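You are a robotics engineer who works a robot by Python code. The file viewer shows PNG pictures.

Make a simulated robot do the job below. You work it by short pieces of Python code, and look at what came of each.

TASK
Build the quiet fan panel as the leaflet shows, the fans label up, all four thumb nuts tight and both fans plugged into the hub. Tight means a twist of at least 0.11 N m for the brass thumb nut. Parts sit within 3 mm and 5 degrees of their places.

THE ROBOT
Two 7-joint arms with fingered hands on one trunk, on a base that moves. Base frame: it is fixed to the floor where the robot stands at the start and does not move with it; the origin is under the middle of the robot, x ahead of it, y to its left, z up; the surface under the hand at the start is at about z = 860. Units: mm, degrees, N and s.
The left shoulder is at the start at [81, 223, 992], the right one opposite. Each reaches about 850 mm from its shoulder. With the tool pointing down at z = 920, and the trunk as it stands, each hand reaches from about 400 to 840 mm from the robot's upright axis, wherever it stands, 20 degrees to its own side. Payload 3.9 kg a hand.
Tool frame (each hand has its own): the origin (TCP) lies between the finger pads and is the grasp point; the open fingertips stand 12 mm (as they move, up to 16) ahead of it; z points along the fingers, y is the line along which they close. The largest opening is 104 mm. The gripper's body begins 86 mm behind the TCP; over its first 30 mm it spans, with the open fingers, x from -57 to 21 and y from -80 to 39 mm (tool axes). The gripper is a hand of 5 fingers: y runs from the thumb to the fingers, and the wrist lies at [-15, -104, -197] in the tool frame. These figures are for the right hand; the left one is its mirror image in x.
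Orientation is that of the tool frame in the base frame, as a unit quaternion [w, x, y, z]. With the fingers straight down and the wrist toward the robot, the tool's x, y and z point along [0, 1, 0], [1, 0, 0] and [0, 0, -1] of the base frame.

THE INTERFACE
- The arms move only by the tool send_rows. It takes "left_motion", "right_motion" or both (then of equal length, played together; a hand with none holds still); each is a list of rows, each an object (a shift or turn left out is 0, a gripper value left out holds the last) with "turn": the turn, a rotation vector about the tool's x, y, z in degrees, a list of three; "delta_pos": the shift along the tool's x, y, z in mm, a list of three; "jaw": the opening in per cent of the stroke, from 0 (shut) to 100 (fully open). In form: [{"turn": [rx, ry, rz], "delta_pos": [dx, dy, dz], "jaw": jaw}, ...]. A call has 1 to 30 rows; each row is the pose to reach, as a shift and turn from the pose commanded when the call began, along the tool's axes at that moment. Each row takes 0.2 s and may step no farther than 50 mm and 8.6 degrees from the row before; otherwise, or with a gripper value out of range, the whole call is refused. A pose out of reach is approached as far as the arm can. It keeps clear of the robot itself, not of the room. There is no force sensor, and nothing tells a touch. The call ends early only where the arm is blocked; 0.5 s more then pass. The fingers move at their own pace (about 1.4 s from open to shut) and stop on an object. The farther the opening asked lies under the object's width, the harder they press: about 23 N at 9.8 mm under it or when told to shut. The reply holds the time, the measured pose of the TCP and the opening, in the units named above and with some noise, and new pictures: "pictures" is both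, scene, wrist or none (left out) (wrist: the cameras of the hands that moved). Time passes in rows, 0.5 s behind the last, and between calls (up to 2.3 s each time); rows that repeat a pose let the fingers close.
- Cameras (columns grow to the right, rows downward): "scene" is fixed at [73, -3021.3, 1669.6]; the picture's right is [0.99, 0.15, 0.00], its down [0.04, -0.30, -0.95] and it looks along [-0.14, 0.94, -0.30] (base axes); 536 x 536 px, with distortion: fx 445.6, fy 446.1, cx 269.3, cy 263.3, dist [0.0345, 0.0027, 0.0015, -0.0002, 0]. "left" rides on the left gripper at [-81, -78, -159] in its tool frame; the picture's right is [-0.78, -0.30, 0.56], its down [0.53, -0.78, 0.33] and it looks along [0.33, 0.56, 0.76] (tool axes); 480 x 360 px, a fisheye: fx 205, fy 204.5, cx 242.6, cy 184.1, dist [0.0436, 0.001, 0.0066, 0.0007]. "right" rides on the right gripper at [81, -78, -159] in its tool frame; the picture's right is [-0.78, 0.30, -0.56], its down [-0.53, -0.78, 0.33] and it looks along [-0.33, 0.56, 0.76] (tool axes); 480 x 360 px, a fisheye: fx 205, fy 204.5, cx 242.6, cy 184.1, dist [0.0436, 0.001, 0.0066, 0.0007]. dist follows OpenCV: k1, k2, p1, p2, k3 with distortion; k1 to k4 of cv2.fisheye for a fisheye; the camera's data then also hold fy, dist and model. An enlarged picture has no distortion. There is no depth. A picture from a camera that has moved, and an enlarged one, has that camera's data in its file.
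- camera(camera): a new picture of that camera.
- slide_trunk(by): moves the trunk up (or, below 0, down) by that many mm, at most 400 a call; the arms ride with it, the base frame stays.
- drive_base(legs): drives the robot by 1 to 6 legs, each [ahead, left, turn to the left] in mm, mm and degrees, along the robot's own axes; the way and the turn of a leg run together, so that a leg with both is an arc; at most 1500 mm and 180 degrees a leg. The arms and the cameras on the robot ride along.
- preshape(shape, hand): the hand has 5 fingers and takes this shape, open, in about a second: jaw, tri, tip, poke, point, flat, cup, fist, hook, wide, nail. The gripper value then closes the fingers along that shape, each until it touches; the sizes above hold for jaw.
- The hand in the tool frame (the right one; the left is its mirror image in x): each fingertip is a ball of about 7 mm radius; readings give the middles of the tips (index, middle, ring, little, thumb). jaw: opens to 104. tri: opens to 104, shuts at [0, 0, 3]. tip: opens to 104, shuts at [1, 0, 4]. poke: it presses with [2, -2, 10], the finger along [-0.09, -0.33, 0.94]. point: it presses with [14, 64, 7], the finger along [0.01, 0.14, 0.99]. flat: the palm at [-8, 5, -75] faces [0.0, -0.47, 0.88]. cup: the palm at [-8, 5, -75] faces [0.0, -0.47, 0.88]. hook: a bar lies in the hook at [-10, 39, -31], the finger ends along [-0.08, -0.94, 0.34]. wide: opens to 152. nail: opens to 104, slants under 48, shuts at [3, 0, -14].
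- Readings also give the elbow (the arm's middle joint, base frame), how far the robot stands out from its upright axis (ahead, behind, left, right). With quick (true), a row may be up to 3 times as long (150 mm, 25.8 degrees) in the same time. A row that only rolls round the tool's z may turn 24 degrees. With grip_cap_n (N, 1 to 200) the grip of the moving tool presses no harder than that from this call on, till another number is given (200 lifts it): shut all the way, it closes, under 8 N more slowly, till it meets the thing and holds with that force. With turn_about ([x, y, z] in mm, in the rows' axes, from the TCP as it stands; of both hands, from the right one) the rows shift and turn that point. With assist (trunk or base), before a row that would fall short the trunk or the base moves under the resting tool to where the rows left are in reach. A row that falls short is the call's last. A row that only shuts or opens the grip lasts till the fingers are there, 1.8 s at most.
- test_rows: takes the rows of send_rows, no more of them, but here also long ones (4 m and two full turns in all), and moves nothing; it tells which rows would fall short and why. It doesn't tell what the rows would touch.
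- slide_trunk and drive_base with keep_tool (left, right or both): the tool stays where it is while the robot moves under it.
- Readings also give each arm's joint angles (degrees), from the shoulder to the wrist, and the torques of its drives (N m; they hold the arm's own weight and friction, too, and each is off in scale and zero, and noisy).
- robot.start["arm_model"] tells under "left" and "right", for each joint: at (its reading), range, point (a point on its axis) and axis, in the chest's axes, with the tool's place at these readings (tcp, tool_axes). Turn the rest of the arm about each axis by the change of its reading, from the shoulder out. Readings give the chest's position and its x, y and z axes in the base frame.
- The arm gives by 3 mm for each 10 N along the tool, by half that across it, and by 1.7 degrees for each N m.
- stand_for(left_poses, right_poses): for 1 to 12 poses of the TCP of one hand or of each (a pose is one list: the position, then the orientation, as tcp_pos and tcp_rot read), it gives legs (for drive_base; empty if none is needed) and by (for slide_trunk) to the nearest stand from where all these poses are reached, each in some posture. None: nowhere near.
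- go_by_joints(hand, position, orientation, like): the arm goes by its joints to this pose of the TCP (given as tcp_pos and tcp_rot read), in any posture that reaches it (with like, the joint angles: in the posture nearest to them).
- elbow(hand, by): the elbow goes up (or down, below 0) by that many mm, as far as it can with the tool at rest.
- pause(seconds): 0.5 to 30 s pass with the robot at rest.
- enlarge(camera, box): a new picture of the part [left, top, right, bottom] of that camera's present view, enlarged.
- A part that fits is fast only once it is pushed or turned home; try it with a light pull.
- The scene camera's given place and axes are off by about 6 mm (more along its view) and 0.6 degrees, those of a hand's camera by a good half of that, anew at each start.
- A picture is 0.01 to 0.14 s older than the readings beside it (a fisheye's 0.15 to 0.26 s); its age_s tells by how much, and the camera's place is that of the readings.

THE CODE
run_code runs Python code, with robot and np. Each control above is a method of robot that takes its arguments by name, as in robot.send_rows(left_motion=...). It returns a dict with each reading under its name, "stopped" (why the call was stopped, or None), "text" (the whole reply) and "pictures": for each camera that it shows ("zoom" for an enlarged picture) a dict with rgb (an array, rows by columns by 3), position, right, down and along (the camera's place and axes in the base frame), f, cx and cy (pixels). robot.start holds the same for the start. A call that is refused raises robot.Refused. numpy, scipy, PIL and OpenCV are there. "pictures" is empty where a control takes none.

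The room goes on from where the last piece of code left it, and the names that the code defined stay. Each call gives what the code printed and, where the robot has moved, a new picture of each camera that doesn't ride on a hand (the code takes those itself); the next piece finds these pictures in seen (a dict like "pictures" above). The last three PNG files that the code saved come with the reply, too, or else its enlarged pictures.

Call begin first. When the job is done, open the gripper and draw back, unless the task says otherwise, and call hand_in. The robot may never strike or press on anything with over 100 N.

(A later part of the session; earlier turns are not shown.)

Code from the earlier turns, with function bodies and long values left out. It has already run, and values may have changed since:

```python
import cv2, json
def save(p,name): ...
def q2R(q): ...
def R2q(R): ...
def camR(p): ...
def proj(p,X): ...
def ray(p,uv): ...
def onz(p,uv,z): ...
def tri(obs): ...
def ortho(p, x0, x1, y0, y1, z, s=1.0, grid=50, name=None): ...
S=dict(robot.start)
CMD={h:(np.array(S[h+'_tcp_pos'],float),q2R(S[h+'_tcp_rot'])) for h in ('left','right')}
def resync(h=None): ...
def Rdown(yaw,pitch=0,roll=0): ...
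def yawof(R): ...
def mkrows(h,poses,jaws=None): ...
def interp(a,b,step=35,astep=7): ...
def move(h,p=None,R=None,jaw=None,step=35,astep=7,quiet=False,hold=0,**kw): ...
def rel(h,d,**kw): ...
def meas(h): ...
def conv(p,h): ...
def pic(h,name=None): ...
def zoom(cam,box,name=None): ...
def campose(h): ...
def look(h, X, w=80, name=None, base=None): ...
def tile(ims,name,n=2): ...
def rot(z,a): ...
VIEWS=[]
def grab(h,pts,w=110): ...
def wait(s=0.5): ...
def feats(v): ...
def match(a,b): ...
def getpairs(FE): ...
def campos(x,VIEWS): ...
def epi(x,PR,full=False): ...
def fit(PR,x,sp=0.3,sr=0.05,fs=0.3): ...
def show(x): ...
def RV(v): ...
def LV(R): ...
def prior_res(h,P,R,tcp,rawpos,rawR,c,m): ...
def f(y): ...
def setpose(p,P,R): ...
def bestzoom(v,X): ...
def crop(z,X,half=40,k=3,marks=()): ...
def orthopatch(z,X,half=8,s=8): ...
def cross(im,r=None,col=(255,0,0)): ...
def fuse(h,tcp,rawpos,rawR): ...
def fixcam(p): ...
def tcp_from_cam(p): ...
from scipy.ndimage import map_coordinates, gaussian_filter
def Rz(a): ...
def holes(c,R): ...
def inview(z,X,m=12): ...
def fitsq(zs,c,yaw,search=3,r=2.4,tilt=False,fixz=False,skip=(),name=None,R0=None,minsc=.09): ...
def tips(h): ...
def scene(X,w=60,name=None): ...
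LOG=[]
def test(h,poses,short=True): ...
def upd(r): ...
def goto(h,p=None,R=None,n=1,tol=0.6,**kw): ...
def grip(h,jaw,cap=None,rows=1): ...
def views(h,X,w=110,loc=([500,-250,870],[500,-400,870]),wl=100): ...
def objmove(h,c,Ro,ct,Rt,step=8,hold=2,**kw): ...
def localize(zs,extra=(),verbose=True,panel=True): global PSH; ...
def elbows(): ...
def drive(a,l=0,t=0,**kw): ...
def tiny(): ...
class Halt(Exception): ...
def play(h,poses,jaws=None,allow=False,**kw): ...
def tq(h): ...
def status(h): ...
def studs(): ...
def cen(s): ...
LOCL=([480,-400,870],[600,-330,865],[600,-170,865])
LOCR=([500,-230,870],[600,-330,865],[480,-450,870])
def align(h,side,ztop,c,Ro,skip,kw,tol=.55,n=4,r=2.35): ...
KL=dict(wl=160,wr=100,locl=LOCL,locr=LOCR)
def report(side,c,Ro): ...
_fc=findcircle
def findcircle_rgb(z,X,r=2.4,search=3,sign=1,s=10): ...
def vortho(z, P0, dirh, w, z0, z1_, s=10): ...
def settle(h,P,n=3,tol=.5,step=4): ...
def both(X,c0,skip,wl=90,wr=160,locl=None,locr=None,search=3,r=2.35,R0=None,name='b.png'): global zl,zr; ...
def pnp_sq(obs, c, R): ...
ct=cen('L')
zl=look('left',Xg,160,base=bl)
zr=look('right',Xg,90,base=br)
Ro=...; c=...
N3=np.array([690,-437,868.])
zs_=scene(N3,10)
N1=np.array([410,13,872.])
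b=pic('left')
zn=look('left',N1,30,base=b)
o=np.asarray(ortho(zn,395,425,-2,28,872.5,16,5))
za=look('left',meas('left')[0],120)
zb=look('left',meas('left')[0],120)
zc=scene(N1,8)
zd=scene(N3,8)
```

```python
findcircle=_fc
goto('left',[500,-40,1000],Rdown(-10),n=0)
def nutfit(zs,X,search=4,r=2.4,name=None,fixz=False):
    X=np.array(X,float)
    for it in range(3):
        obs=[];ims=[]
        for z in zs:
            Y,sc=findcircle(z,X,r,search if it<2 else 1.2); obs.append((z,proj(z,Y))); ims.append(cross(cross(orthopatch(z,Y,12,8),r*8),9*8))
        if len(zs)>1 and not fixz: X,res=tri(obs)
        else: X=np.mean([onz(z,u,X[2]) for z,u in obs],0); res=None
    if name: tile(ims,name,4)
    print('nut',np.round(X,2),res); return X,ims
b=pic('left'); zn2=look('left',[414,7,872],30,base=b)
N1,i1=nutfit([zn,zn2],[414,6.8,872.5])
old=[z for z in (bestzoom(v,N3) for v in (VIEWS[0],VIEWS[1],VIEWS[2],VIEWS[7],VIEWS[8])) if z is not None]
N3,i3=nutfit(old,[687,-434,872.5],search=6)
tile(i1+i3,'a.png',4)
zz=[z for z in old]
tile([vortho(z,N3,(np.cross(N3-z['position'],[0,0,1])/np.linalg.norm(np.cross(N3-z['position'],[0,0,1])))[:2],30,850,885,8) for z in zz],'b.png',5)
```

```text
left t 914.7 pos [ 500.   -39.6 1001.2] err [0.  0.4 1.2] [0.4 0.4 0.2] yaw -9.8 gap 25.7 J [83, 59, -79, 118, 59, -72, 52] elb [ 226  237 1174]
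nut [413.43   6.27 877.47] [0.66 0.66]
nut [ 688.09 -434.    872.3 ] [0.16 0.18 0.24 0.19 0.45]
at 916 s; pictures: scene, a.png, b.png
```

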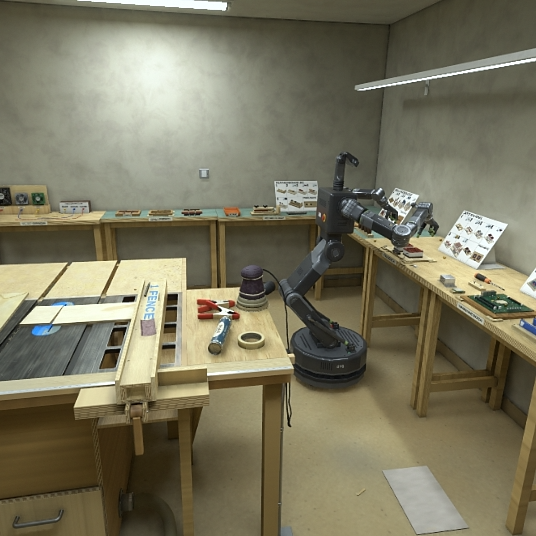

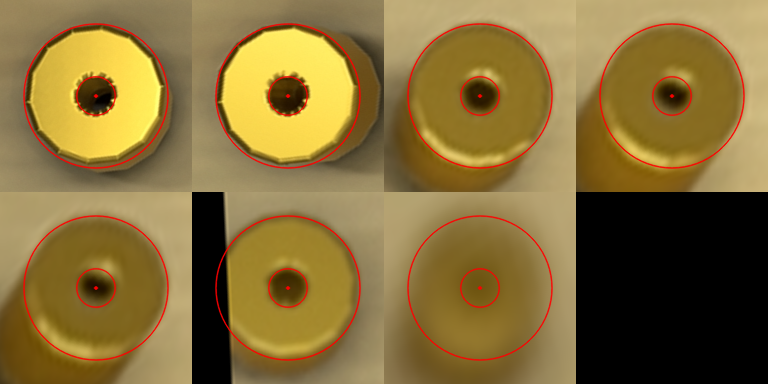

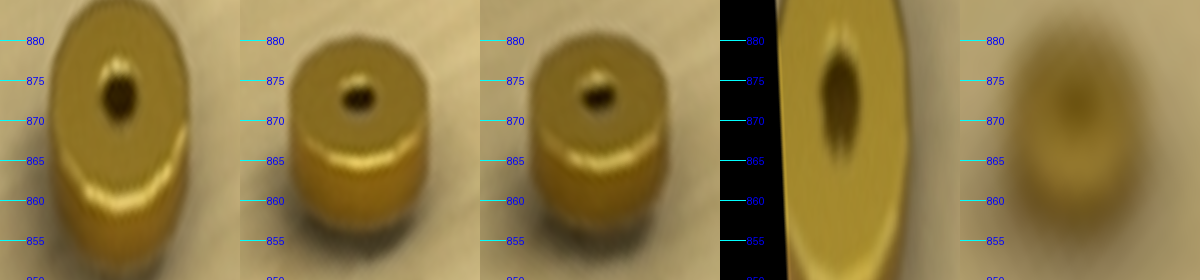

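```python
goto('right',[600,-470,1010],Rdown(0),n=0)
upd(robot.preshape(shape='tip',hand='right')); resync('right'); grip('right',36); print(S['right_fingertips'])
goto('right',[540,-432,990],Rdown(0),n=0)
print([t for t in LOG[-1].split('\n') if 'allow' in t])
for yy in (60,45,30): test('right',[([540,-432,935],Rdown(0)),([540,-432,925],Rdown(yy))])
for yy in (-150,-135,-120,-105): test('right',[([540,-432,935],Rdown(0)),([540,-432,925],Rdown(-60)),([540,-432,925],Rdown(yy))])
test('right',[([688,-434,950],Rdown(0)),([688,-434,871],Rdown(0))])
tiny()
```

```text
right t 919.5 pos [ 600.1 -471.2 1011.4] err [ 0.1 -1.2  1.4] [-0.5 -0.1 -0.2] yaw -0.2 gap 95.9 J [69, 41, -55, 96, -131, 84, -136] elb [ 287 -681 1107]
right t 922.7 pos [ 600.3 -471.1 1011.3] err [ 0.1 -0.1  0. ] [0. 0. 0.] yaw 0.1 gap 37.6 J [69, 41, -55, 96, -131, 84, -136] elb [ 287 -681 1107]
[[0.5, 24.6, 3.9], [-8.7, -4.6, -47.4], [-24.6, -7.8, -55.6], [-35.3, -7.7, -62.4], [0.4, -27.2, 3.1]]
right t 923.8 pos [ 538.4 -429.3  987.7] err [-1.6  2.7 -2.3] [0.  0.  0.1] yaw 0.1 gap 38.5 J [64, 42, -56, 111, -135, 89, -125] elb [ 276 -684 1088]
["right joints allow a turn about the tool's z of: [310.0, -40.0]"]
right hand would fall short: row 2 (row 2: joint 7 at its end (1 is at the shoulder); short by 3.0 mm and 17.0 degrees; another posture of the arm reaches the last pose; with assist the robot looks for a place from which the rows are in reach)
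every row is in reach
every row is in reach
every row is in reach
every row is in reach
every row is in reach
every row is in reach
every row is in reach
at 924 s; pictures: scene, t.png
```

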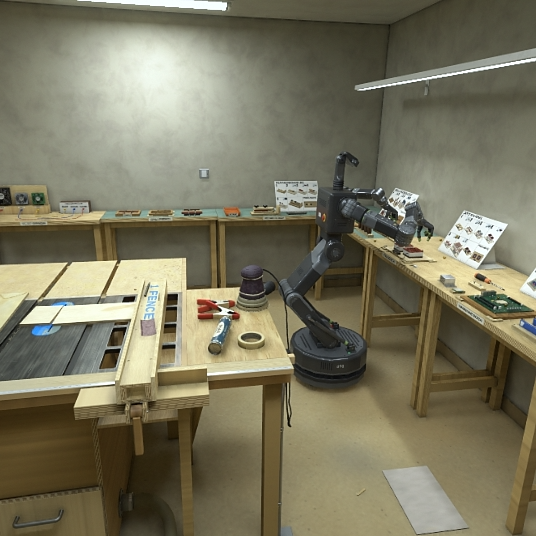

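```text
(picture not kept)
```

```python
Rg=Rdown(0,0)
goto('right',[688,-434,950],Rg,n=0)
goto('right',[688.5,-434,895],Rg,n=0,step=15)
b=pic('right'); zn=look('right',N3,60,base=b); Nn,im=nutfit([zn],N3); print(tips('right')[[0,4]],tcp_from_cam(zn)[0])
tile([zn,im[0],scene(N3+[0,0,15],20)],'a.png',3)
```

```text
right t 925.7 pos [ 689.4 -436.4  951.4] err [ 1.4 -2.4  1.4] [-0.1  0.1  0.1] yaw 0.1 gap 38.6 J [70, 26, -59, 69, -136, 71, -143] elb [ 330 -607 1092]
right t 927.2 pos [ 688.6 -432.9  894.8] err [ 0.1  1.1 -0.2] [-0.   0.3 -0.3] yaw -0.3 gap 38.6 J [66, 25, -61, 67, -139, 65, -141] elb [ 322 -604 1070]
nut [ 689.29 -435.4   872.3 ] None
[[ 714.5 -432.9  890.3]
 [ 661.4 -432.3  891.8]] [ 688.65288271 -432.84973837  894.74224725]
at 927 s; pictures: scene, a.png
```

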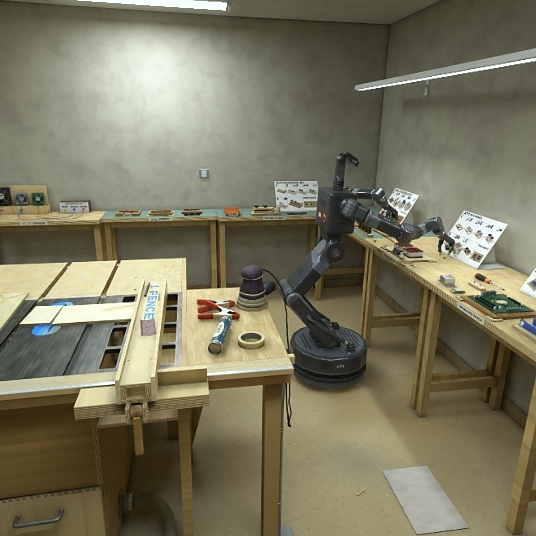

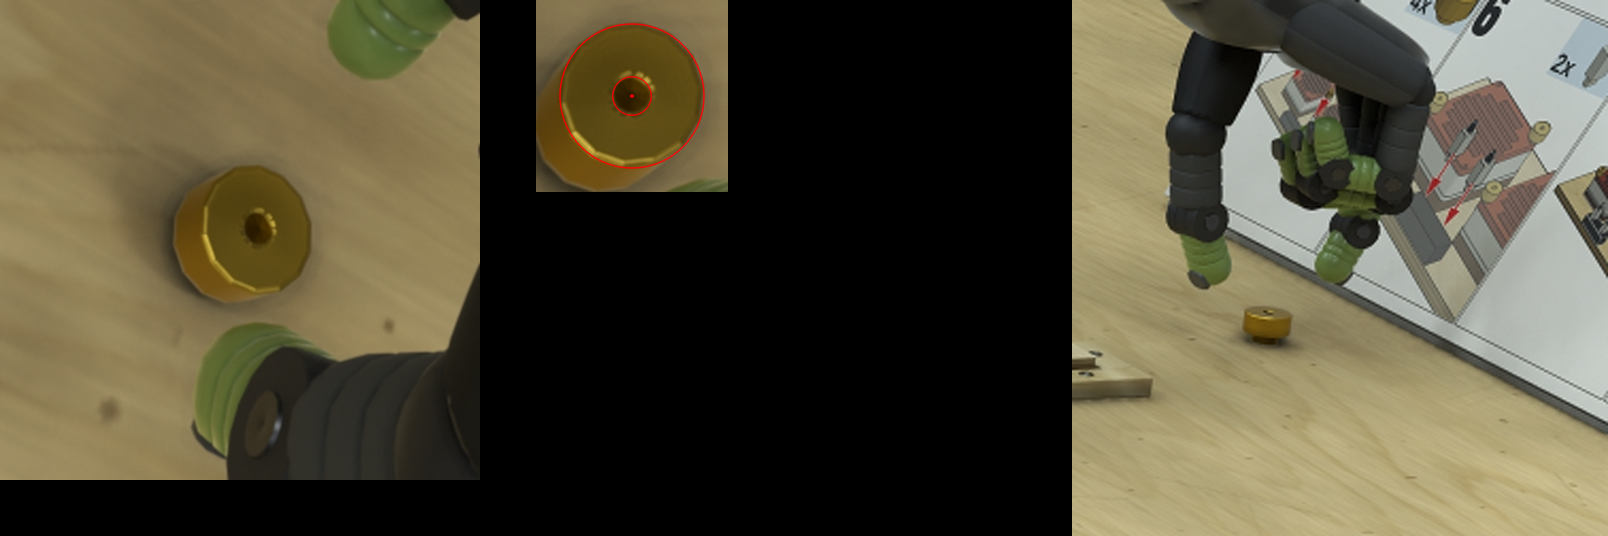

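```python
def loc(h,pts,w=100,extra=()):
    b=pic(h); ls=[]
    for P in pts:
        u=proj(b,P)
        if 10<u[0]<470 and 5<u[1]<355: ls.append(look(h,P,w,base=b))
    localize(list(extra)+ls,[b]); return b,ls
b,ls=loc('right',[[680,-380,860],[630,-400,860],[630,-330,860],[720,-400,860]],extra=[zn])
Nn,im=nutfit([zn],N3); print(tcp_from_cam(zn)[0]); tile(ls,'a.png',4)
```

```text
loc right inl table 12 panel 0 of 18 shift [-0.5  0.6 -0.4] tcp-reading [-0.5  0.6 -0.5] panel shift [-0.42  0.4  -0.08]
nut [ 688.49 -434.6   872.3 ] None
[ 688.14252581 -432.26138288  894.33350599]
at 927 s; pictures: a.png
```

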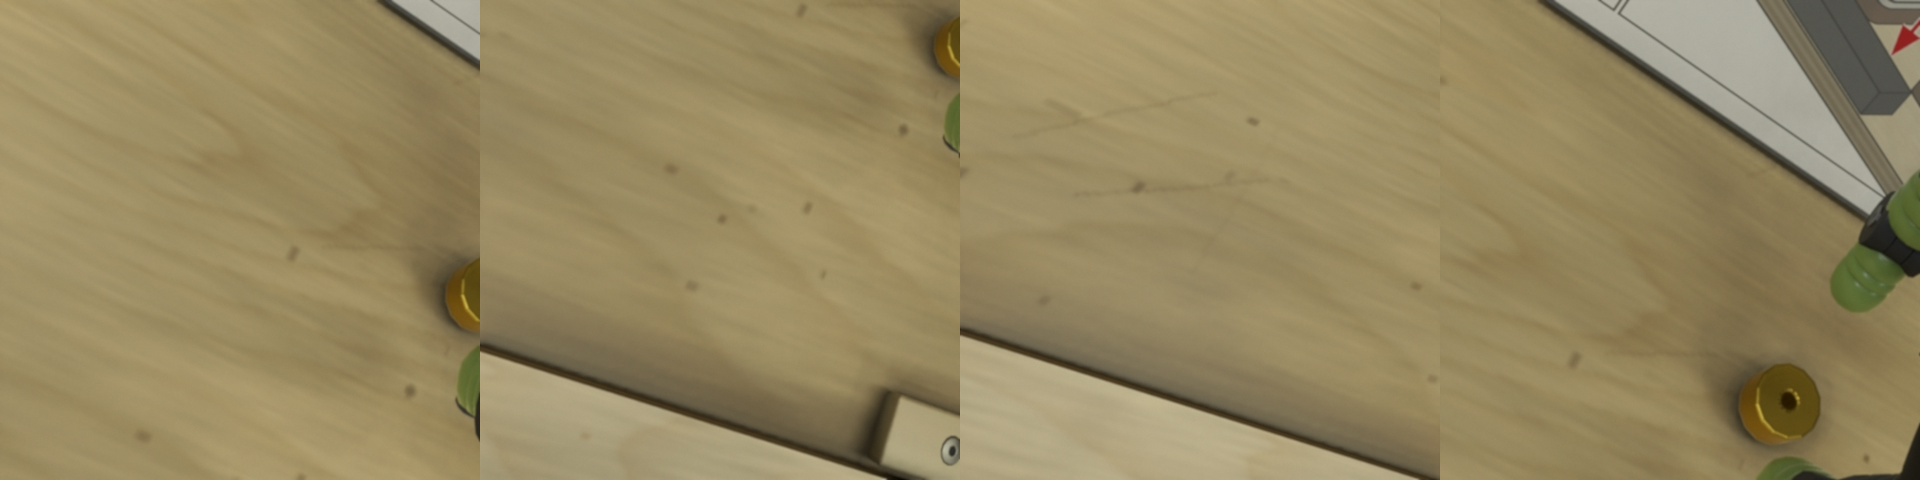

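```python
settle('right',[689.4,-435.5,872.8],tol=.7,step=4); print(tips('right')[[0,4]])
za=scene(N3+[0,0,10],12)
grip('right',0,8,rows=4); print(S['right_fingertips'],tips('right')[[0,4]])
rel('right',[0,0,20],step=4,hold=1); print(S['right_fingertips'])
b=pic('right'); zn=look('right',N3+[0,0,20],50,base=b)
tile([za,zn,scene(N3+[0,0,20],12)],'a.png',3)
```

```text
right t 930.2 pos [ 689.3 -435.6  872.7] err [ 0.4  1.1 -0.3] [-0.   0.3 -0.3] yaw -0.3 gap 38.6 J [64, 25, -62, 65, -140, 62, -141] elb [ 317 -601 1067]
[[ 715.2 -435.6  868.2]
 [ 662.1 -435.   869.7]]
right t 932.4 pos [ 689.3 -435.6  872.5] err [ 0.4  1.1 -0.5] [-0.   0.3 -0.3] yaw -0.3 gap 13.8 J [64, 25, -62, 65, -140, 62, -141] elb [ 317 -601 1067]
[[0.8, 11.3, 4.4], [-9.3, -3.2, -53.7], [-24.8, -6.0, -62.6], [-35.8, -7.3, -68.2], [0.2, -16.3, 1.7]] [[ 700.6 -434.9  868. ]
 [ 673.  -435.3  870.9]]
right t 933.8 pos [ 688.6 -436.3  892. ] err [-0.3  0.4 -1. ] [-0.   0.3 -0.3] yaw -0.3 gap 13.9 J [65, 25, -60, 66, -139, 65, -142] elb [ 322 -603 1066]
[[0.8, 11.3, 4.4], [-8.0, -2.5, -57.6], [-25.5, -4.9, -64.6], [-36.5, -6.5, -70.5], [0.2, -16.3, 1.7]]
at 934 s; pictures: scene, a.png
```

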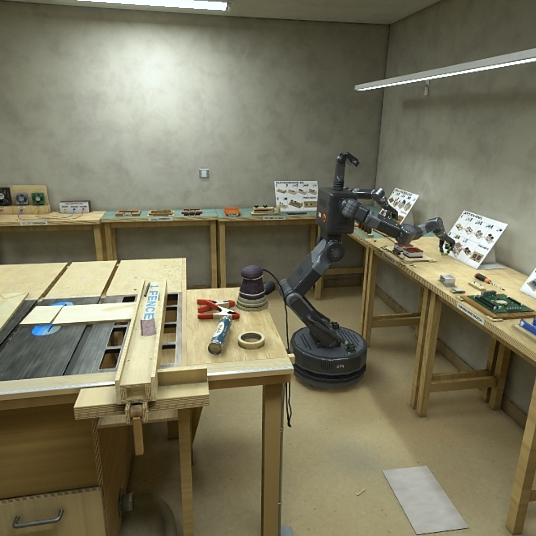

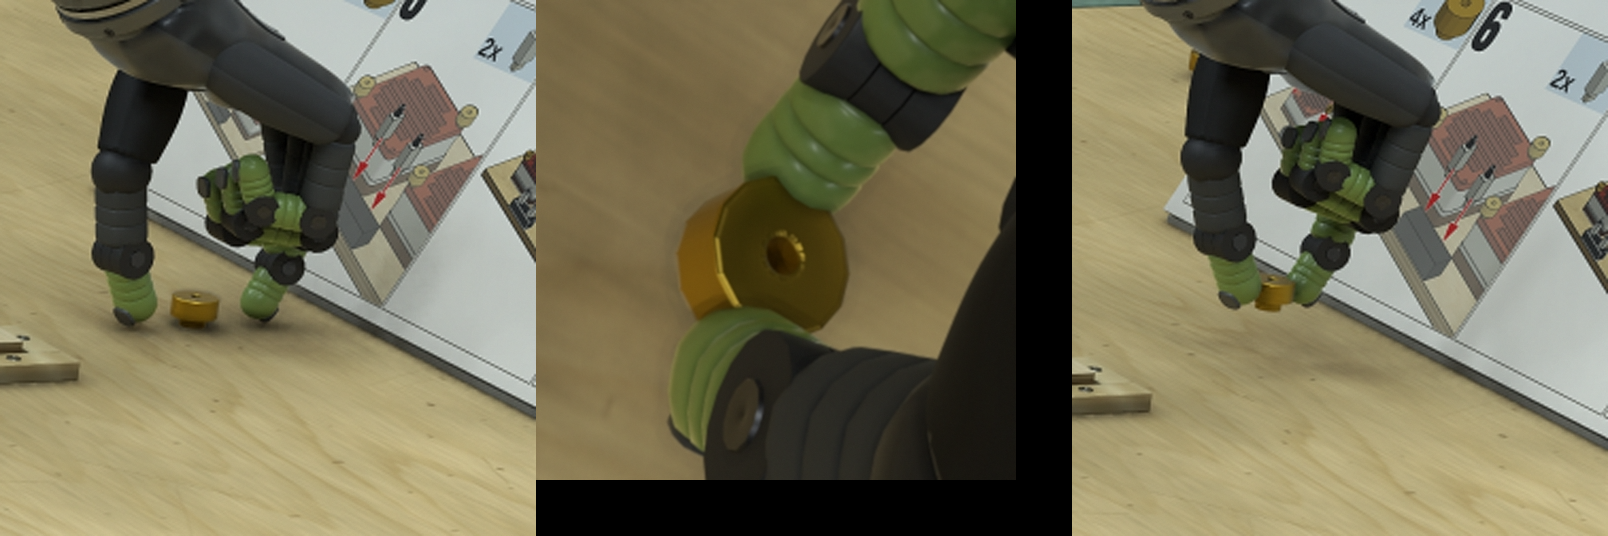

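```python
rel('right',[0,0,65],step=12)
st=studs(); T=st['RB']
goto('left',[580,-230,990],Rdown(-55,-15),n=0)
move('right',[T[0],T[1],955],Rdown(25),step=15,astep=4)
goto('right',[T[0]+2.5,T[1],945],Rdown(25),step=5,n=0)
Xn=meas('right')[0]+meas('right')[1]@[0.5,-2.5,0]
bl=pic('left'); zl=look('left',Xn-[0,0,10],40,base=bl); br=pic('right'); zr=look('right',Xn-[0,0,10],60,base=br)
tile([zl,zr,bl,br],'a.png',2)
```

```text
right t 935.4 pos [ 690.2 -434.8  957.5] err [ 1.3  1.9 -0.5] [-0.   0.3 -0.3] yaw -0.3 gap 13.9 J [71, 26, -59, 69, -136, 72, -143] elb [ 331 -610 1100]
left t 938.2 pos [ 579.5 -232.8  991.9] err [-0.5 -2.8  1.9] [-0.4 -0.2  0.2] yaw -54.8 gap 25.7 J [80, 35, -80, 92, 78, -40, 2] elb [ 317  144 1142]
right t 940.9 pos [ 540.  -430.4  955.3] err [0.5 1.2 0.3] [ 0.1 -0.1 -0.2] yaw 24.8 gap 13.9 J [61, 47, -56, 107, -123, 71, -152] elb [ 254 -706 1083]
right t 942.1 pos [ 542.6 -430.8  944.2] err [ 0.6  0.8 -0.8] [ 0.1 -0.1 -0.2] yaw 24.8 gap 14.4 J [60, 47, -57, 106, -124, 70, -152] elb [ 251 -707 1079]
at 942 s; pictures: scene, a.png
```

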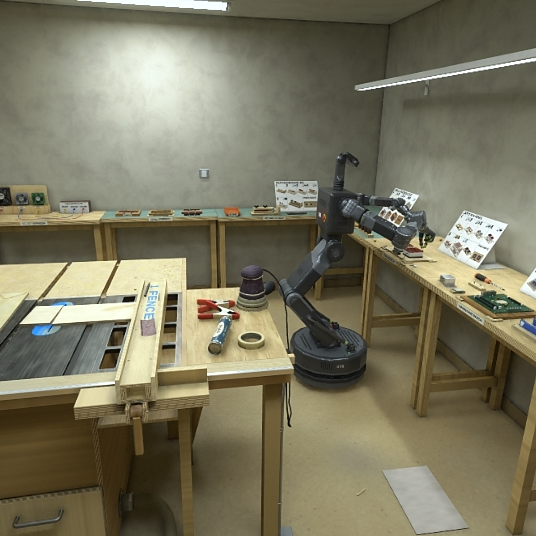

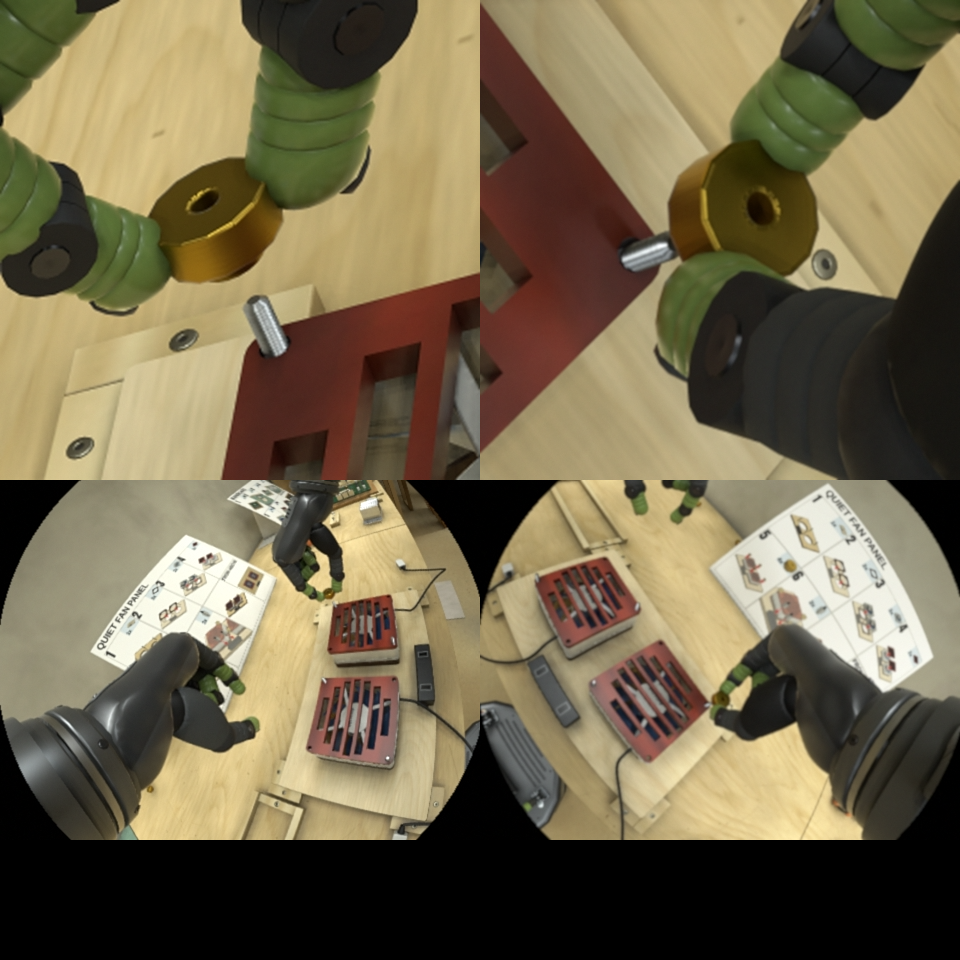

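```python
def basis(n):
    n=n/np.linalg.norm(n); a=np.cross([0,1,0],n); a/=np.linalg.norm(a); return a,np.cross(n,a),n
def circ(C,n,r,N=56):
    a,b,n=basis(n); t=np.linspace(0,2*np.pi,N,endpoint=False); U=np.outer(np.cos(t),a)+np.outer(np.sin(t),b)
    return C+r*U,U
def brassmap(z,sig):
    im=z['rgb'].astype(float); L=np.log(im+12)
    return [np.gradient(gaussian_filter(L[...,k],sig)) for k in range(3)]
def edgescore(G,z,P,U,eps=.3):
    u=proj(z,P); T=proj(z,P+np.roll(P,-1,0)*0+U*eps)-u
    return u,T
def nut_pts(z,C,n):
    # returns points and in-image normals of the visible outlines
    n=n/np.linalg.norm(n); v=C-z['position']; v/=np.linalg.norm(v); out=[]
    for dz,r,half,wt in ((-0.25,8.8,0,1.),(0,2.45,0,.6),(-7.75,8.8,1,1.)):
        P,U=circ(C+n*dz,n,r); Tn=np.cross(n,U)
        if half: m=U@v<-0.05; P,U,Tn=P[m],U[m],Tn[m]
        u=proj(z,P); t=proj(z,P+Tn*.2)-u; t/=np.linalg.norm(t,axis=1)[:,None]
        out.append(np.c_[u,-t[:,1],t[:,0],np.full(len(u),wt)])
    s=np.cross(n,v); s/=np.linalg.norm(s)
    for sg in (1,-1):
        P=C+sg*8.85*s-np.outer(np.linspace(1,7,7),n); u=proj(z,P); t=proj(z,P+n*.2)-u; t/=np.linalg.norm(t,axis=1)[:,None]
        out.append(np.c_[u,-t[:,1],t[:,0],np.ones(len(u))])
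    return np.vstack(out)
def esc(G,Q):
    tot=0
    for gy,gx in G:
        tot=tot+(map_coordinates(gx,[Q[:,1],Q[:,0]],order=1,mode='nearest')*Q[:,2]+map_coordinates(gy,[Q[:,1],Q[:,0]],order=1,mode='nearest')*Q[:,3])**2
    return (Q[:,4]*tot**.25).sum()/len(Q)
from scipy.optimize import minimize
def pxmm(z,X): return z['f']/((X-z['position'])@z['along'])
def fitnut(zs,C,tilt=(0,0),free=True,sigs=(.7,.3)):
    w=np.r_[C,np.array(tilt,float)/6]
    nn=lambda w: np.array([np.tan(np.radians(w[3]*6)),np.tan(np.radians(w[4]*6)),1.])
    for sg in sigs:
        Gs=[brassmap(z,sg*pxmm(z,w[:3])) for z in zs]
        f=lambda w: -sum(esc(G,nut_pts(z,w[:3],nn(w))) for G,z in zip(Gs,zs))+(0 if free else w[3]**2+w[4]**2)
        w=minimize(f,w,method='Nelder-Mead',options=dict(initial_simplex=np.vstack([w,w+np.eye(5)*sg]),xatol=.02,fatol=1e-5,maxfev=700)).x
    n=nn(w); n/=np.linalg.norm(n); return w[:3],n
def stud_pts(z,T,L=7):
    v=T-z['position']; v/=np.linalg.norm(v); n=np.array([0,0,1.]); s=np.cross(n,v); s/=np.linalg.norm(s); out=[]
    for sg in (1,-1):
        P=T+sg*1.9*s-np.outer(np.linspace(1.2,L,10),n); u=proj(z,P); t=proj(z,P+n*.2)-u; t/=np.linalg.norm(t,axis=1)[:,None]
        out.append(np.c_[u,-t[:,1],t[:,0],np.ones(len(u))])
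    P,U=circ(T,n,1.25,24); m=U@v>0.1; P,U=P[m],U[m]; Tn=np.cross(n,U); u=proj(z,P); t=proj(z,P+Tn*.2)-u; t/=np.linalg.norm(t,axis=1)[:,None]
    out.append(np.c_[u,-t[:,1],t[:,0],np.ones(len(u))])
    return np.vstack(out)
def draw(z,Qs,cols=((255,0,255),(0,255,255))):
    im=np.ascontiguousarray(z['rgb'].astype(np.uint8))
    for Q,col in zip(Qs,cols):
        for q in Q: cv2.circle(im,(int(q[0]*16),int(q[1]*16)),20,col,-1,cv2.LINE_AA,4)
    return im
LOC2L=([500,-520,870],[620,-480,865],[640,-350,865],[420,-430,870]); LOC2R=([470,-200,870],[620,-330,865],[640,-230,865],[420,-430,870])
loc('left',LOC2L,extra=[zl]); loc('right',LOC2R,extra=[zr])
X,res=tri([(zl,(202,201)),(zr,(763-480,206))]); print(X,res)
C,n=fitnut([zl,zr],X); print(C,np.degrees(n[:2]))
tile([draw(z,[nut_pts(z,C,n),stud_pts(z,T)]) for z in (zl,zr)],'a.png')
```

```text
loc left inl table 78 panel 3 of 123 shift [-0.   0.4 -0.1] tcp-reading [0.2 0.3 0.2] panel shift [-0.38  0.51  0.  ]
loc right inl table 20 panel 5 of 57 shift [ 0.2 -0.3  0. ] tcp-reading [ 0.2 -0.7 -0.2] panel shift [-0.27  0.52 -0.08]
[ 540.20071337 -430.89000925  945.18969012] [0.16 0.16]
[ 540.24337231 -430.8994319   944.91114267] [0.94029773 2.05371483]
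at 942 s; pictures: a.png
```

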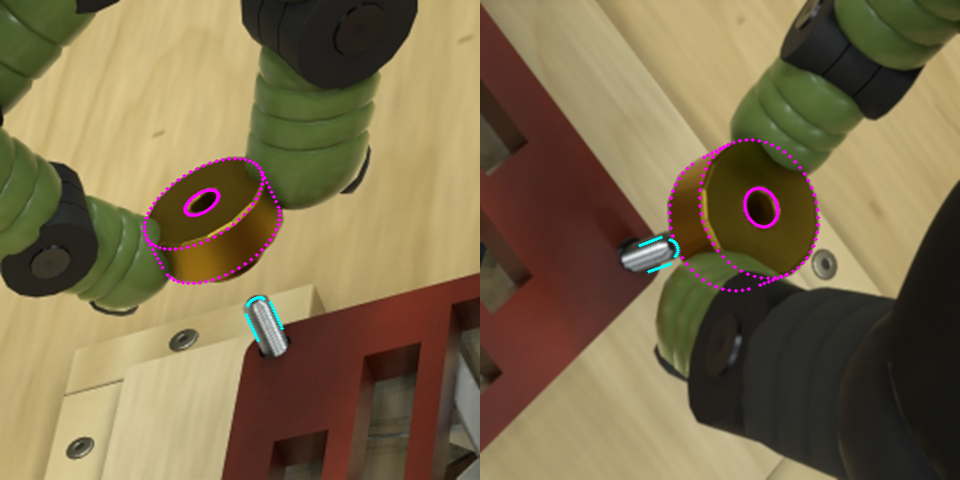

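```python
def nutmeas(C0,tilt=(0,0),wl=40,wr=60,name='a.png',T=None,free=True,locs=None):
    global zl,zr
    locs=locs or (LOC2L,LOC2R)
    bl=pic('left'); br=pic('right')
    ll=[look('left',P,100,base=bl) for P in locs[0] if 10<proj(bl,P)[0]<470 and 5<proj(bl,P)[1]<355]; lr=[look('right',P,100,base=br) for P in locs[1] if 10<proj(br,P)[0]<470 and 5<proj(br,P)[1]<355]
    zl=look('left',C0-[0,0,7],wl,base=bl); zr=look('right',C0-[0,0,7],wr,base=br)
    a=localize(ll,[zl],verbose=False); b=localize(lr,[zr],verbose=False)
    C,n=fitnut([zl,zr],C0,tilt,free,sigs=(1.2,.6,.3))
    s='inl %d %d nut top %s tilt %s'%(a,b,np.round(C,2),np.round(np.degrees(n[:2]),1))
    if T is not None: s+=' bottom-tip %s'%np.round(C-12*n-T,2)
    print(s)
    if name: tile([draw(z,[nut_pts(z,C,n)]+([stud_pts(z,T)] if T is not None else [])) for z in (zl,zr)],name)
    return C,n
def nutmove(h,C,n,Ct,gain=1.,**kw):
    ax=np.cross(n,[0,0,1.]); D=RV(ax*gain); p,R=CMD[h]; pm=meas(h)[0]
    dp=(np.array(Ct)+D@(pm-C))-pm
    return move(h,p+dp,D@R,step=kw.pop('step',3),astep=2,hold=2,**kw)
nutmove('right',C,n,T+[0,0,13.7])
C,n=nutmeas(T+[0,0,13.7],T=T)
```

```text
right t 943.1 pos [ 540.7 -431.9  936.4] err [-0.6  0.4  0.2] [ 0.   0.2 -0.4] yaw 24.6 gap 14.4 J [58, 48, -56, 106, -124, 66, -152] elb [ 245 -713 1073]
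inl 82 21 nut top [ 539.04 -431.78  936.35] tilt [-0.7 -0.3] bottom-tip [-0.36 -0.12  1.95]
at 943 s; pictures: scene, a.png
```

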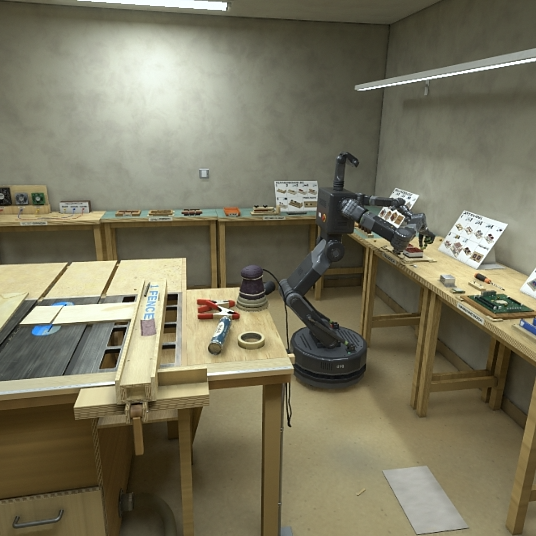

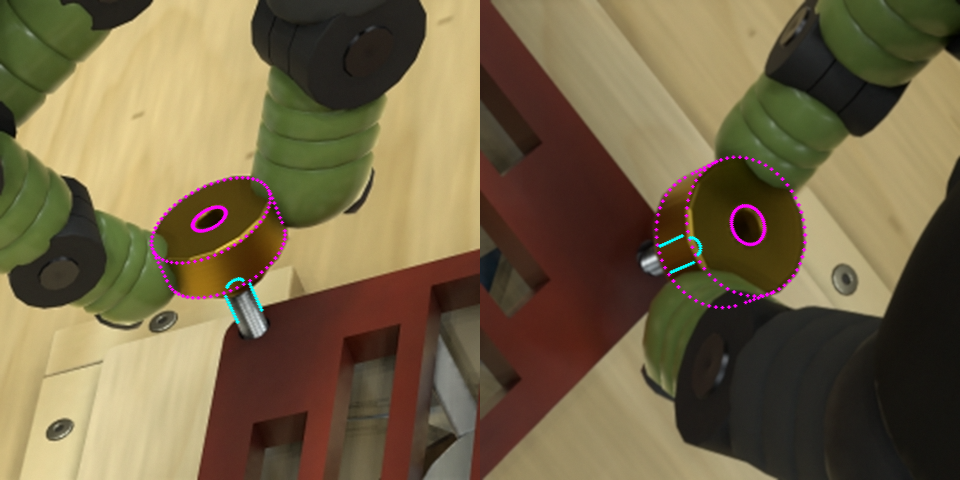

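```python
rel('right',[0.3,0.1,-4],step=1,hold=2)
C,n=nutmeas(C-[0,0,3.5],T=T,name=None); print(tq('right'))
rel('right',[0,0,-1.5],step=.7,hold=2)
C,n=nutmeas(C-[0,0,.7],T=T); print(tq('right'),S['right_fingertips'])
```

```text
right t 944.6 pos [ 542.1 -432.4  931. ] err [ 0.5 -0.2 -1.2] [ 0.   0.2 -0.4] yaw 24.6 gap 14.4 J [57, 48, -57, 106, -125, 66, -152] elb [ 240 -709 1073]
inl 74 23 nut top [ 539.62 -432.64  931.42] tilt [ 0.6 -3.3] bottom-tip [-0.05 -0.35 -2.96]
[11.94  2.84  3.89  2.6  -0.14 -0.51 -0.14]
right t 945.7 pos [ 542.5 -431.9  929.6] err [ 0.9  0.3 -1.1] [ 0.   0.2 -0.4] yaw 24.6 gap 14.4 J [57, 48, -57, 106, -125, 65, -152] elb [ 241 -713 1072]
inl 75 19 nut top [ 539.28 -431.72  929.58] tilt [-0.3  1.3] bottom-tip [-0.19 -0.39 -4.81]
[11.94  3.27  3.84  2.63 -0.05 -0.49 -0.16] [[0.8, 11.3, 4.4], [-8.4, -1.7, -59.0], [-25.9, -4.6, -65.6], [-36.5, -5.0, -71.1], [0.9, -16.5, 3.0]]
at 946 s; pictures: scene, a.png
```

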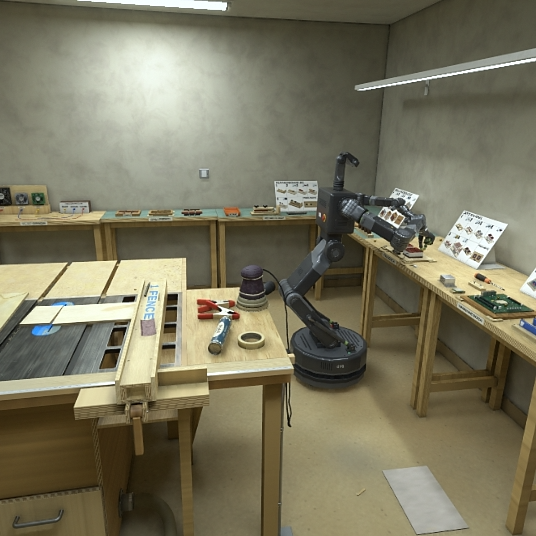

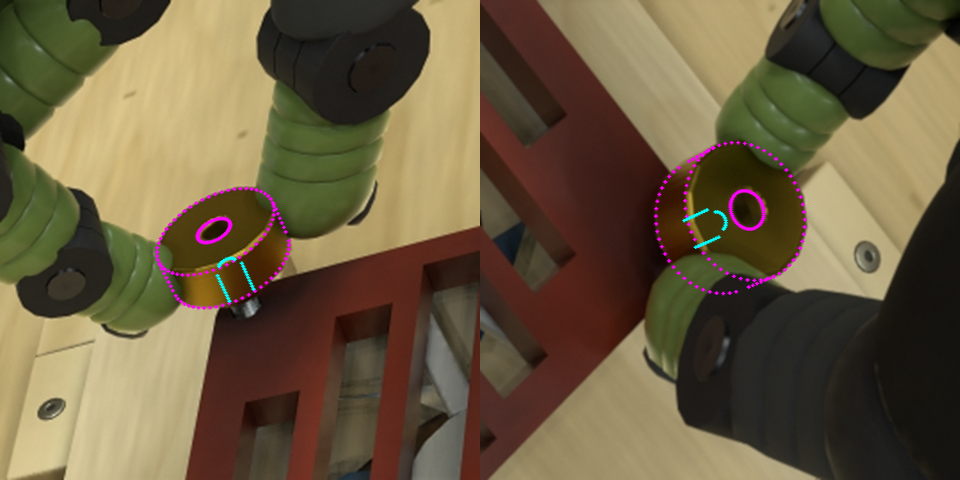

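```python
for k in range(2):
    rel('right',[0,0,-1.5],step=.7,hold=2)
    C,n=nutmeas(C-[0,0,.7],T=T); print(tq('right'),np.array(S['right_fingertips'])[[0,4]].tolist())
```

```text
right t 946.8 pos [ 542.7 -432.1  929.4] err [1.1 0.1 0.2] [ 0.   0.2 -0.4] yaw 24.6 gap 14.4 J [57, 48, -57, 106, -125, 65, -152] elb [ 241 -713 1072]
inl 71 22 nut top [ 539.41 -432.02  929.33] tilt [ 0.2 -0.8] bottom-tip [-0.17 -0.24 -5.07]
[11.63  3.57  4.02  2.57 -0.12 -0.48 -0.19] [[0.8, 11.3, 4.4], [0.9, -16.5, 3.0]]
right t 947.9 pos [ 542.1 -431.8  926.8] err [ 0.5  0.4 -0.9] [ 0.   0.2 -0.4] yaw 24.6 gap 14.4 J [57, 48, -57, 106, -125, 65, -152] elb [ 240 -710 1070]
inl 71 22 nut top [ 539.85 -431.6   927.3 ] tilt [-0.1  1.7] bottom-tip [ 0.34 -0.34 -7.1 ]
[12.28  3.73  4.19  2.66 -0.22 -0.42 -0.15] [[0.8, 11.3, 4.4], [0.9, -16.5, 3.0]]
at 948 s; pictures: scene, a.png
```

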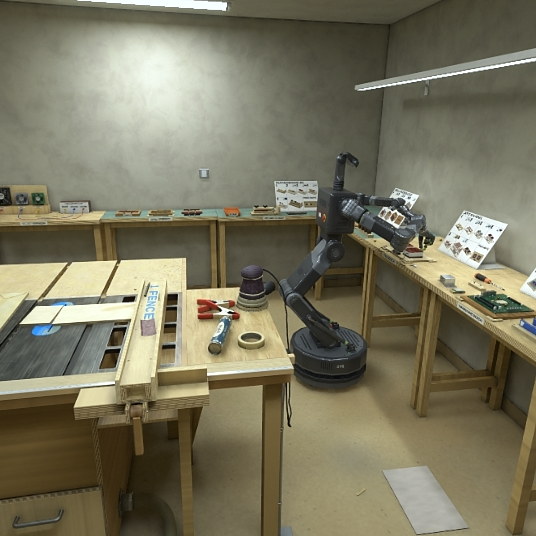

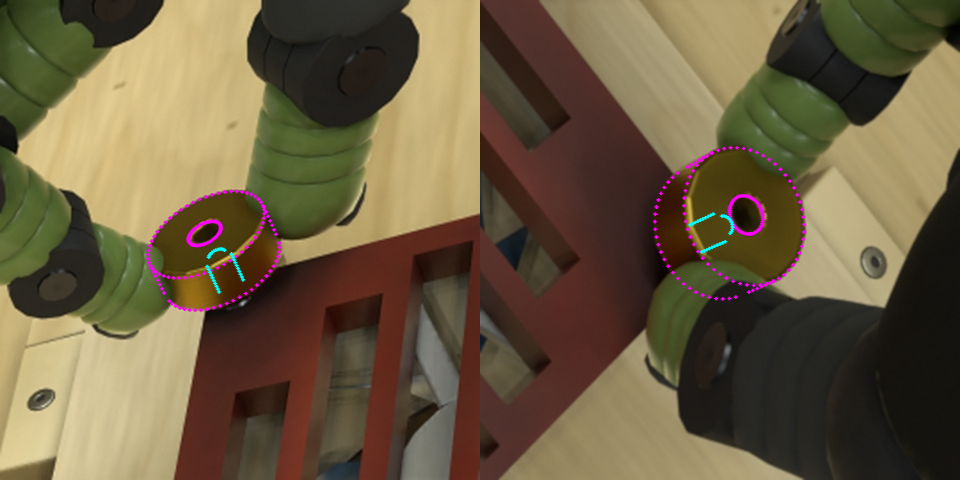

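```python
def arc(h,C,ang,dz=0,astep=8):
    # poses that turn the hand about the vertical through C by ang (degrees, + = anticlockwise from above)
    pm,Rm=meas(h); a=Rm.T@(np.array(C)-pm); up=Rm.T@np.array([0,0,1.]); p0,R0_=CMD[h]
    n=int(np.ceil(abs(ang)/astep)); out=[]
    for t in np.arange(1,n+1)/n:
        D=RV(up*np.radians(ang*t)); out.append((p0+R0_@(a-D@a+up*dz*t),R0_@D))
    return out
rel('right',[0,0,-0.8],step=.7,hold=2)
C,n=nutmeas(C,T=T,name=None)
Cn=np.array([T[0],T[1],C[2]-4])
for k in range(3):
    play('right',arc('right',Cn,-40,-0.1)); status('right'); pm,Rm=meas('right')
    print('   nut in tool',np.round(Rm.T@(Cn-pm),1),tq('right'),np.array(S['right_fingertips'])[[0,4]].tolist())
C,n=nutmeas(C,T=T)
```

```text
right t 948.8 pos [ 542.8 -432.5  927.6] err [ 1.2 -0.3  0.7] [ 0.   0.2 -0.4] yaw 24.6 gap 14.3 J [57, 48, -57, 106, -125, 65, -152] elb [ 240 -710 1070]
inl 77 20 nut top [ 539.94 -431.72  927.16] tilt [0.  1.5] bottom-tip [ 0.41 -0.43 -7.23]
right t 950.3 pos [ 541.  -433.1  927.3] err [0.7 1.  0.5] [ 0.3 -0.  -0.4] yaw -15.4 gap 14.6 J [56, 39, -57, 110, -150, 92, -109] elb [ 265 -670 1044]
   nut in tool [ 0.9 -1.9  4.1] [10.98  2.2   3.21  2.26 -0.31  0.05 -0.19] [[0.8, 11.3, 4.4], [-0.4, -16.0, 2.5]]
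right t 951.8 pos [ 537.4 -433.7  926.9] err [-1.6  1.   0.2] [ 0.2  0.  -0.1] yaw -55.2 gap 13.2 J [68, 29, -72, 100, -146, 114, -69] elb [ 317 -620 1083]
   nut in tool [ 2.8 -0.6  3.8] [12.89 -1.25  3.2   2.75  0.03  0.09 -0.21] [[0.8, 11.3, 4.4], [0.9, -15.8, 3.1]]
right t 953.2 pos [ 538.3 -432.1  927.1] err [0.1 0.7 0.5] [-0.1 -0.  -0.2] yaw -95.3 gap 13.2 J [87, 19, -97, 79, -110, 115, -26] elb [ 358 -568 1170]
   nut in tool [ 1.1 -0.7  4. ] [14.93 -1.5   3.54  1.04 -0.05  0.24 -0.12] [[0.8, 11.3, 4.4], [0.3, -16.7, 3.1]]
inl 75 0 nut top [ 538.75 -431.54  927.57] tilt [ 1.6 -5. ] bottom-tip [-1.11  1.11 -6.77]
at 953 s; pictures: scene, a.png
```

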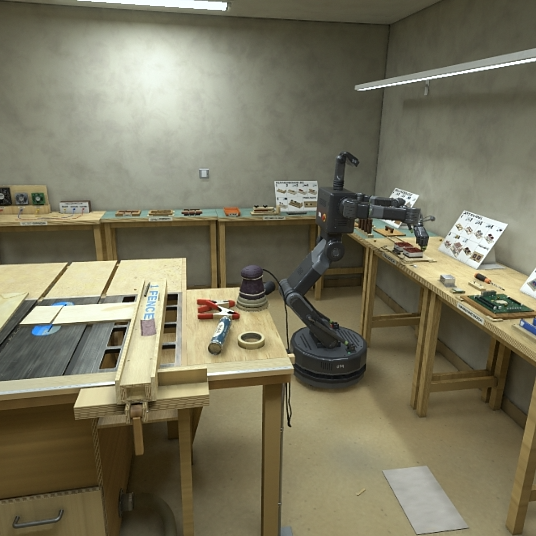

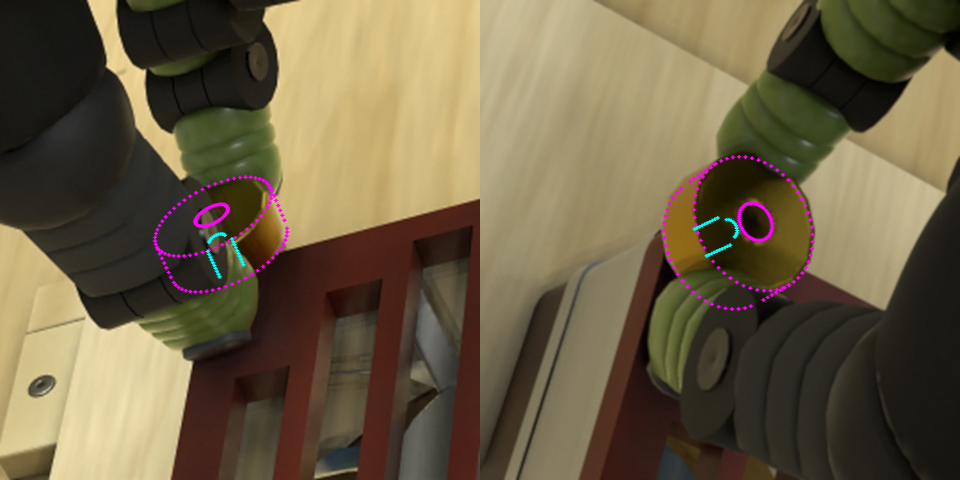

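```python
grip('right',32)
play('right',arc('right',Cn,120,1.0)); status('right')
C,n=nutmeas(np.array([T[0],T[1],927]),T=T)
```

```text
right t 954.8 pos [ 538.5 -431.6  926.8] err [0.3 1.2 0.2] [-0.1 -0.  -0. ] yaw -95.0 gap 33.3 J [87, 19, -96, 79, -111, 115, -27] elb [ 358 -568 1170]
right t 958.6 pos [ 539.9 -432.9  927.1] err [ 0.2  0.9 -0.5] [ 0.   0.3 -0. ] yaw 24.9 gap 33.3 J [99, 51, -114, 106, -116, 38, -133] elb [ 262 -721 1216]
inl 77 23 nut top [ 539.57 -431.22  927.62] tilt [-1.1  0.7] bottom-tip [ 0.26  0.25 -6.78]
at 959 s; pictures: scene, a.png
```

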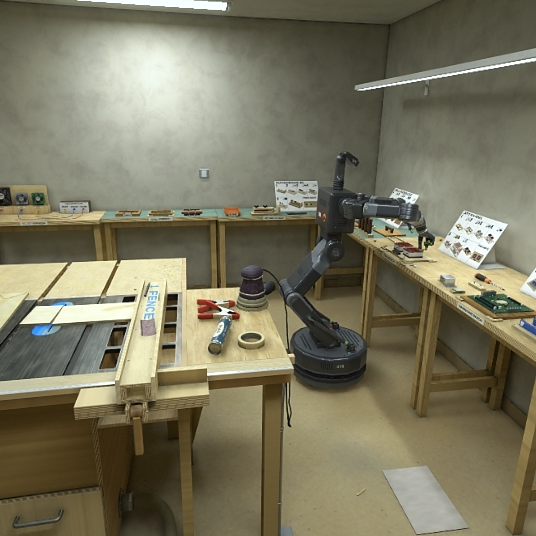

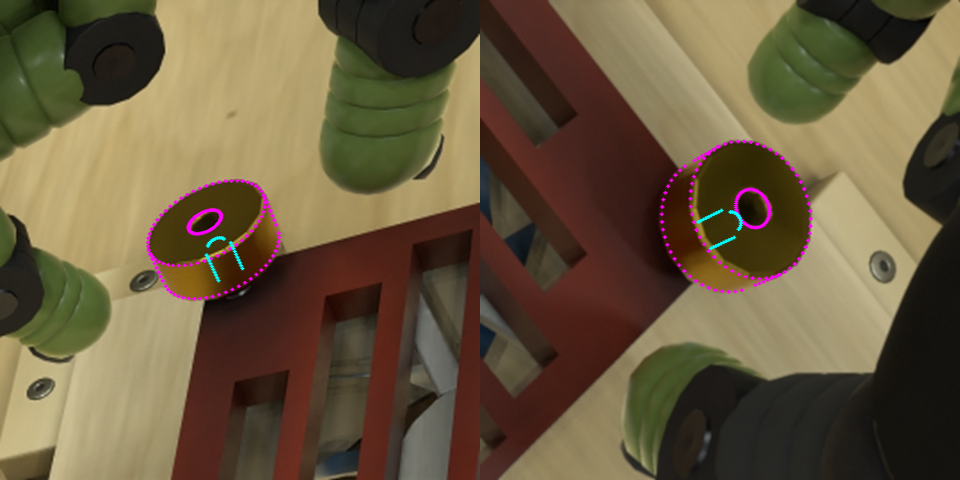

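```python
def facet(z,C,n=np.array([0,0,1.])):
    # phase (deg, mod 360/14) of the head's corners, from the outline of its top face
    s=16; im=np.log(orthopatch(z,C-[0,0,.25],11,s).astype(float)+12); N=im.shape[0]; c0=(N-1)/2
    t=np.linspace(0,2*np.pi,280,endpoint=False); rr=np.arange(7.6,9.8,.04)
    yy=c0-np.outer(np.cos(t),rr)*s; xx=c0-np.outer(np.sin(t),rr)*s
    P=np.stack([map_coordinates(gaussian_filter(im[...,k],1.0),[yy,xx],order=1) for k in range(3)],-1)
    g=np.linalg.norm(np.gradient(P,axis=1),axis=2); g=g/(g.max(1,keepdims=True)+.01)
    best=[];h=np.pi/14
    for ph in np.arange(0,360/14,.5):
        d=(t-np.radians(ph))%(2*h)-h; sag=8.8*np.cos(h)/np.cos(d)-8.65
        A=np.stack([np.interp(rr,rr-sag[i],g[i]) for i in range(len(t))])
        B=gaussian_filter(A,(7,0),mode=('wrap','nearest')); best.append((B**2).sum())
    best=np.array(best); a=np.arange(len(best))*.5; zc=(best*np.exp(1j*np.radians(a*14))).sum()
    return round(float(np.degrees(np.angle(zc))/14%(360/14)),1),round(float(abs(zc)/best.sum()*100),2)
def center(h,Cn,yaw,ztcp,off=(0.6,-1.3),R=None):
    R=Rdown(yaw) if R is None else R
    ox=off[0]*(1 if h=='right' else -1)
    P=np.array([Cn[0],Cn[1],ztcp])-R@[ox,off[1],0]
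    pm,Rm=meas(h); D=R@Rm.T
    if np.degrees(np.linalg.norm(LV(D)))>.6: move(h,CMD[h][0]+P-pm,D@CMD[h][1],step=3,astep=3,hold=1,quiet=True)
    for i in range(2):
        d=P-meas(h)[0]
        if np.linalg.norm(d)<.9: break
        rel(h,d,step=3,hold=1,quiet=True)
def stroke(h,Cn,y0,ang,ztcp,cap=8,openj=32,parts=1,back=True,verbose=True):
    cur=yawof(meas(h)[1])
    if abs(cur-y0)>4: play(h,arc(h,Cn,y0-cur,ztcp-meas(h)[0][2]))
    center(h,Cn,y0,ztcp)
    play(h,[CMD[h]]*3,[0]*3,grip_cap_n=cap); g0=S[h+'_finger_gap']; t0=tq(h); log=[]
    for k in range(parts):
        play(h,arc(h,Cn,-ang/parts,-0.7*ang/360/parts)); pm,Rm=meas(h)
        log.append((round(yawof(Rm)),np.round(Rm.T@(Cn-pm),1).tolist(),S[h+'_finger_gap'],np.round(np.array(S[h+'_fingertips'])[[0,4],0],1).tolist(),tq(h)[4:].tolist()))
    if verbose: print('stroke gap',g0,'tq',t0[4:],*log,sep=' ')
    play(h,[CMD[h]],[openj])
    if back: play(h,arc(h,Cn,y0-yawof(meas(h)[1]),ztcp-meas(h)[0][2]))
print(facet(zl,C),facet(zr,C))
for k in range(3):
    stroke('right',Cn,45,120,C[2]+.2)
    C,n=nutmeas(np.array([T[0],T[1],C[2]-.2]),T=T,wl=30,wr=45,free=False); print('facet',facet(zl,C),facet(zr,C)); status('right')
```

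```text
(15.8, 1.96) (15.1, 3.3)
stroke gap 11.2 tq [ 0.07 -0.36 -0.16] (-76, [-0.1, -1.8, 4.5], 11.2, [1.0, -1.0], [-0.14, 0.24, -0.17])
inl 61 10 nut top [ 539.65 -431.22  926.91] tilt [-0.1  0. ] bottom-tip [ 0.14  0.38 -7.49]
facet (25.0, 3.64) (24.9, 5.62)
right t 973.9 pos [ 540.6 -428.3  927. ] err [-2.6  1.1  0.1] [ 1.  -0.5 -4.5] yaw 44.5 gap 32.4 J [104, 49, -120, 100, -89, 29, -172] elb [ 269 -714 1233]
MSG: right hand out of reach, approached as far as the arm can: row 1 (row 1: joint 7 at its end (1 is at the shoulder); short by 4.0 mm and 2.0 degrees)
STOPPED short
right t 974.8 pos [ 540.4 -427.7  928.1] err [0. 0. 0.] [0. 0. 0.] yaw 44.2 gap 32.4 J [104, 48, -120, 100, -89, 29, -172] elb [ 273 -711 1234]
Traceback (most recent call last):
  File "code114", line 29, in stroke
    center(h,Cn,y0,ztcp)
    ~~~~~~^^^^^^^^^^^^^^
  File "code114", line 21, in center
    if np.degrees(np.linalg.norm(LV(D)))>.6: move(h,CMD[h][0]+P-pm,D@CMD[h][1],step=3,astep=3,hold=1,quiet=True)
                                             ~~~~^^^^^^^^^^^^^^^^^^^^^^^^^^^^^^^^^^^^^^^^^^^^^^^^^^^^^^^^^^^^^^^
  File "code5", line 49, in move
    r=play(h,ps,[jaw]*len(ps),**kw)
  File "code39", line 6, in play
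    if r['stopped'] and not allow: status(h); raise Halt(r['stopped'])
                                              ^^^^^^^^^^^^^^^^^^^^^^^^
Halt: short
at 975 s; pictures: scene, a.png
```

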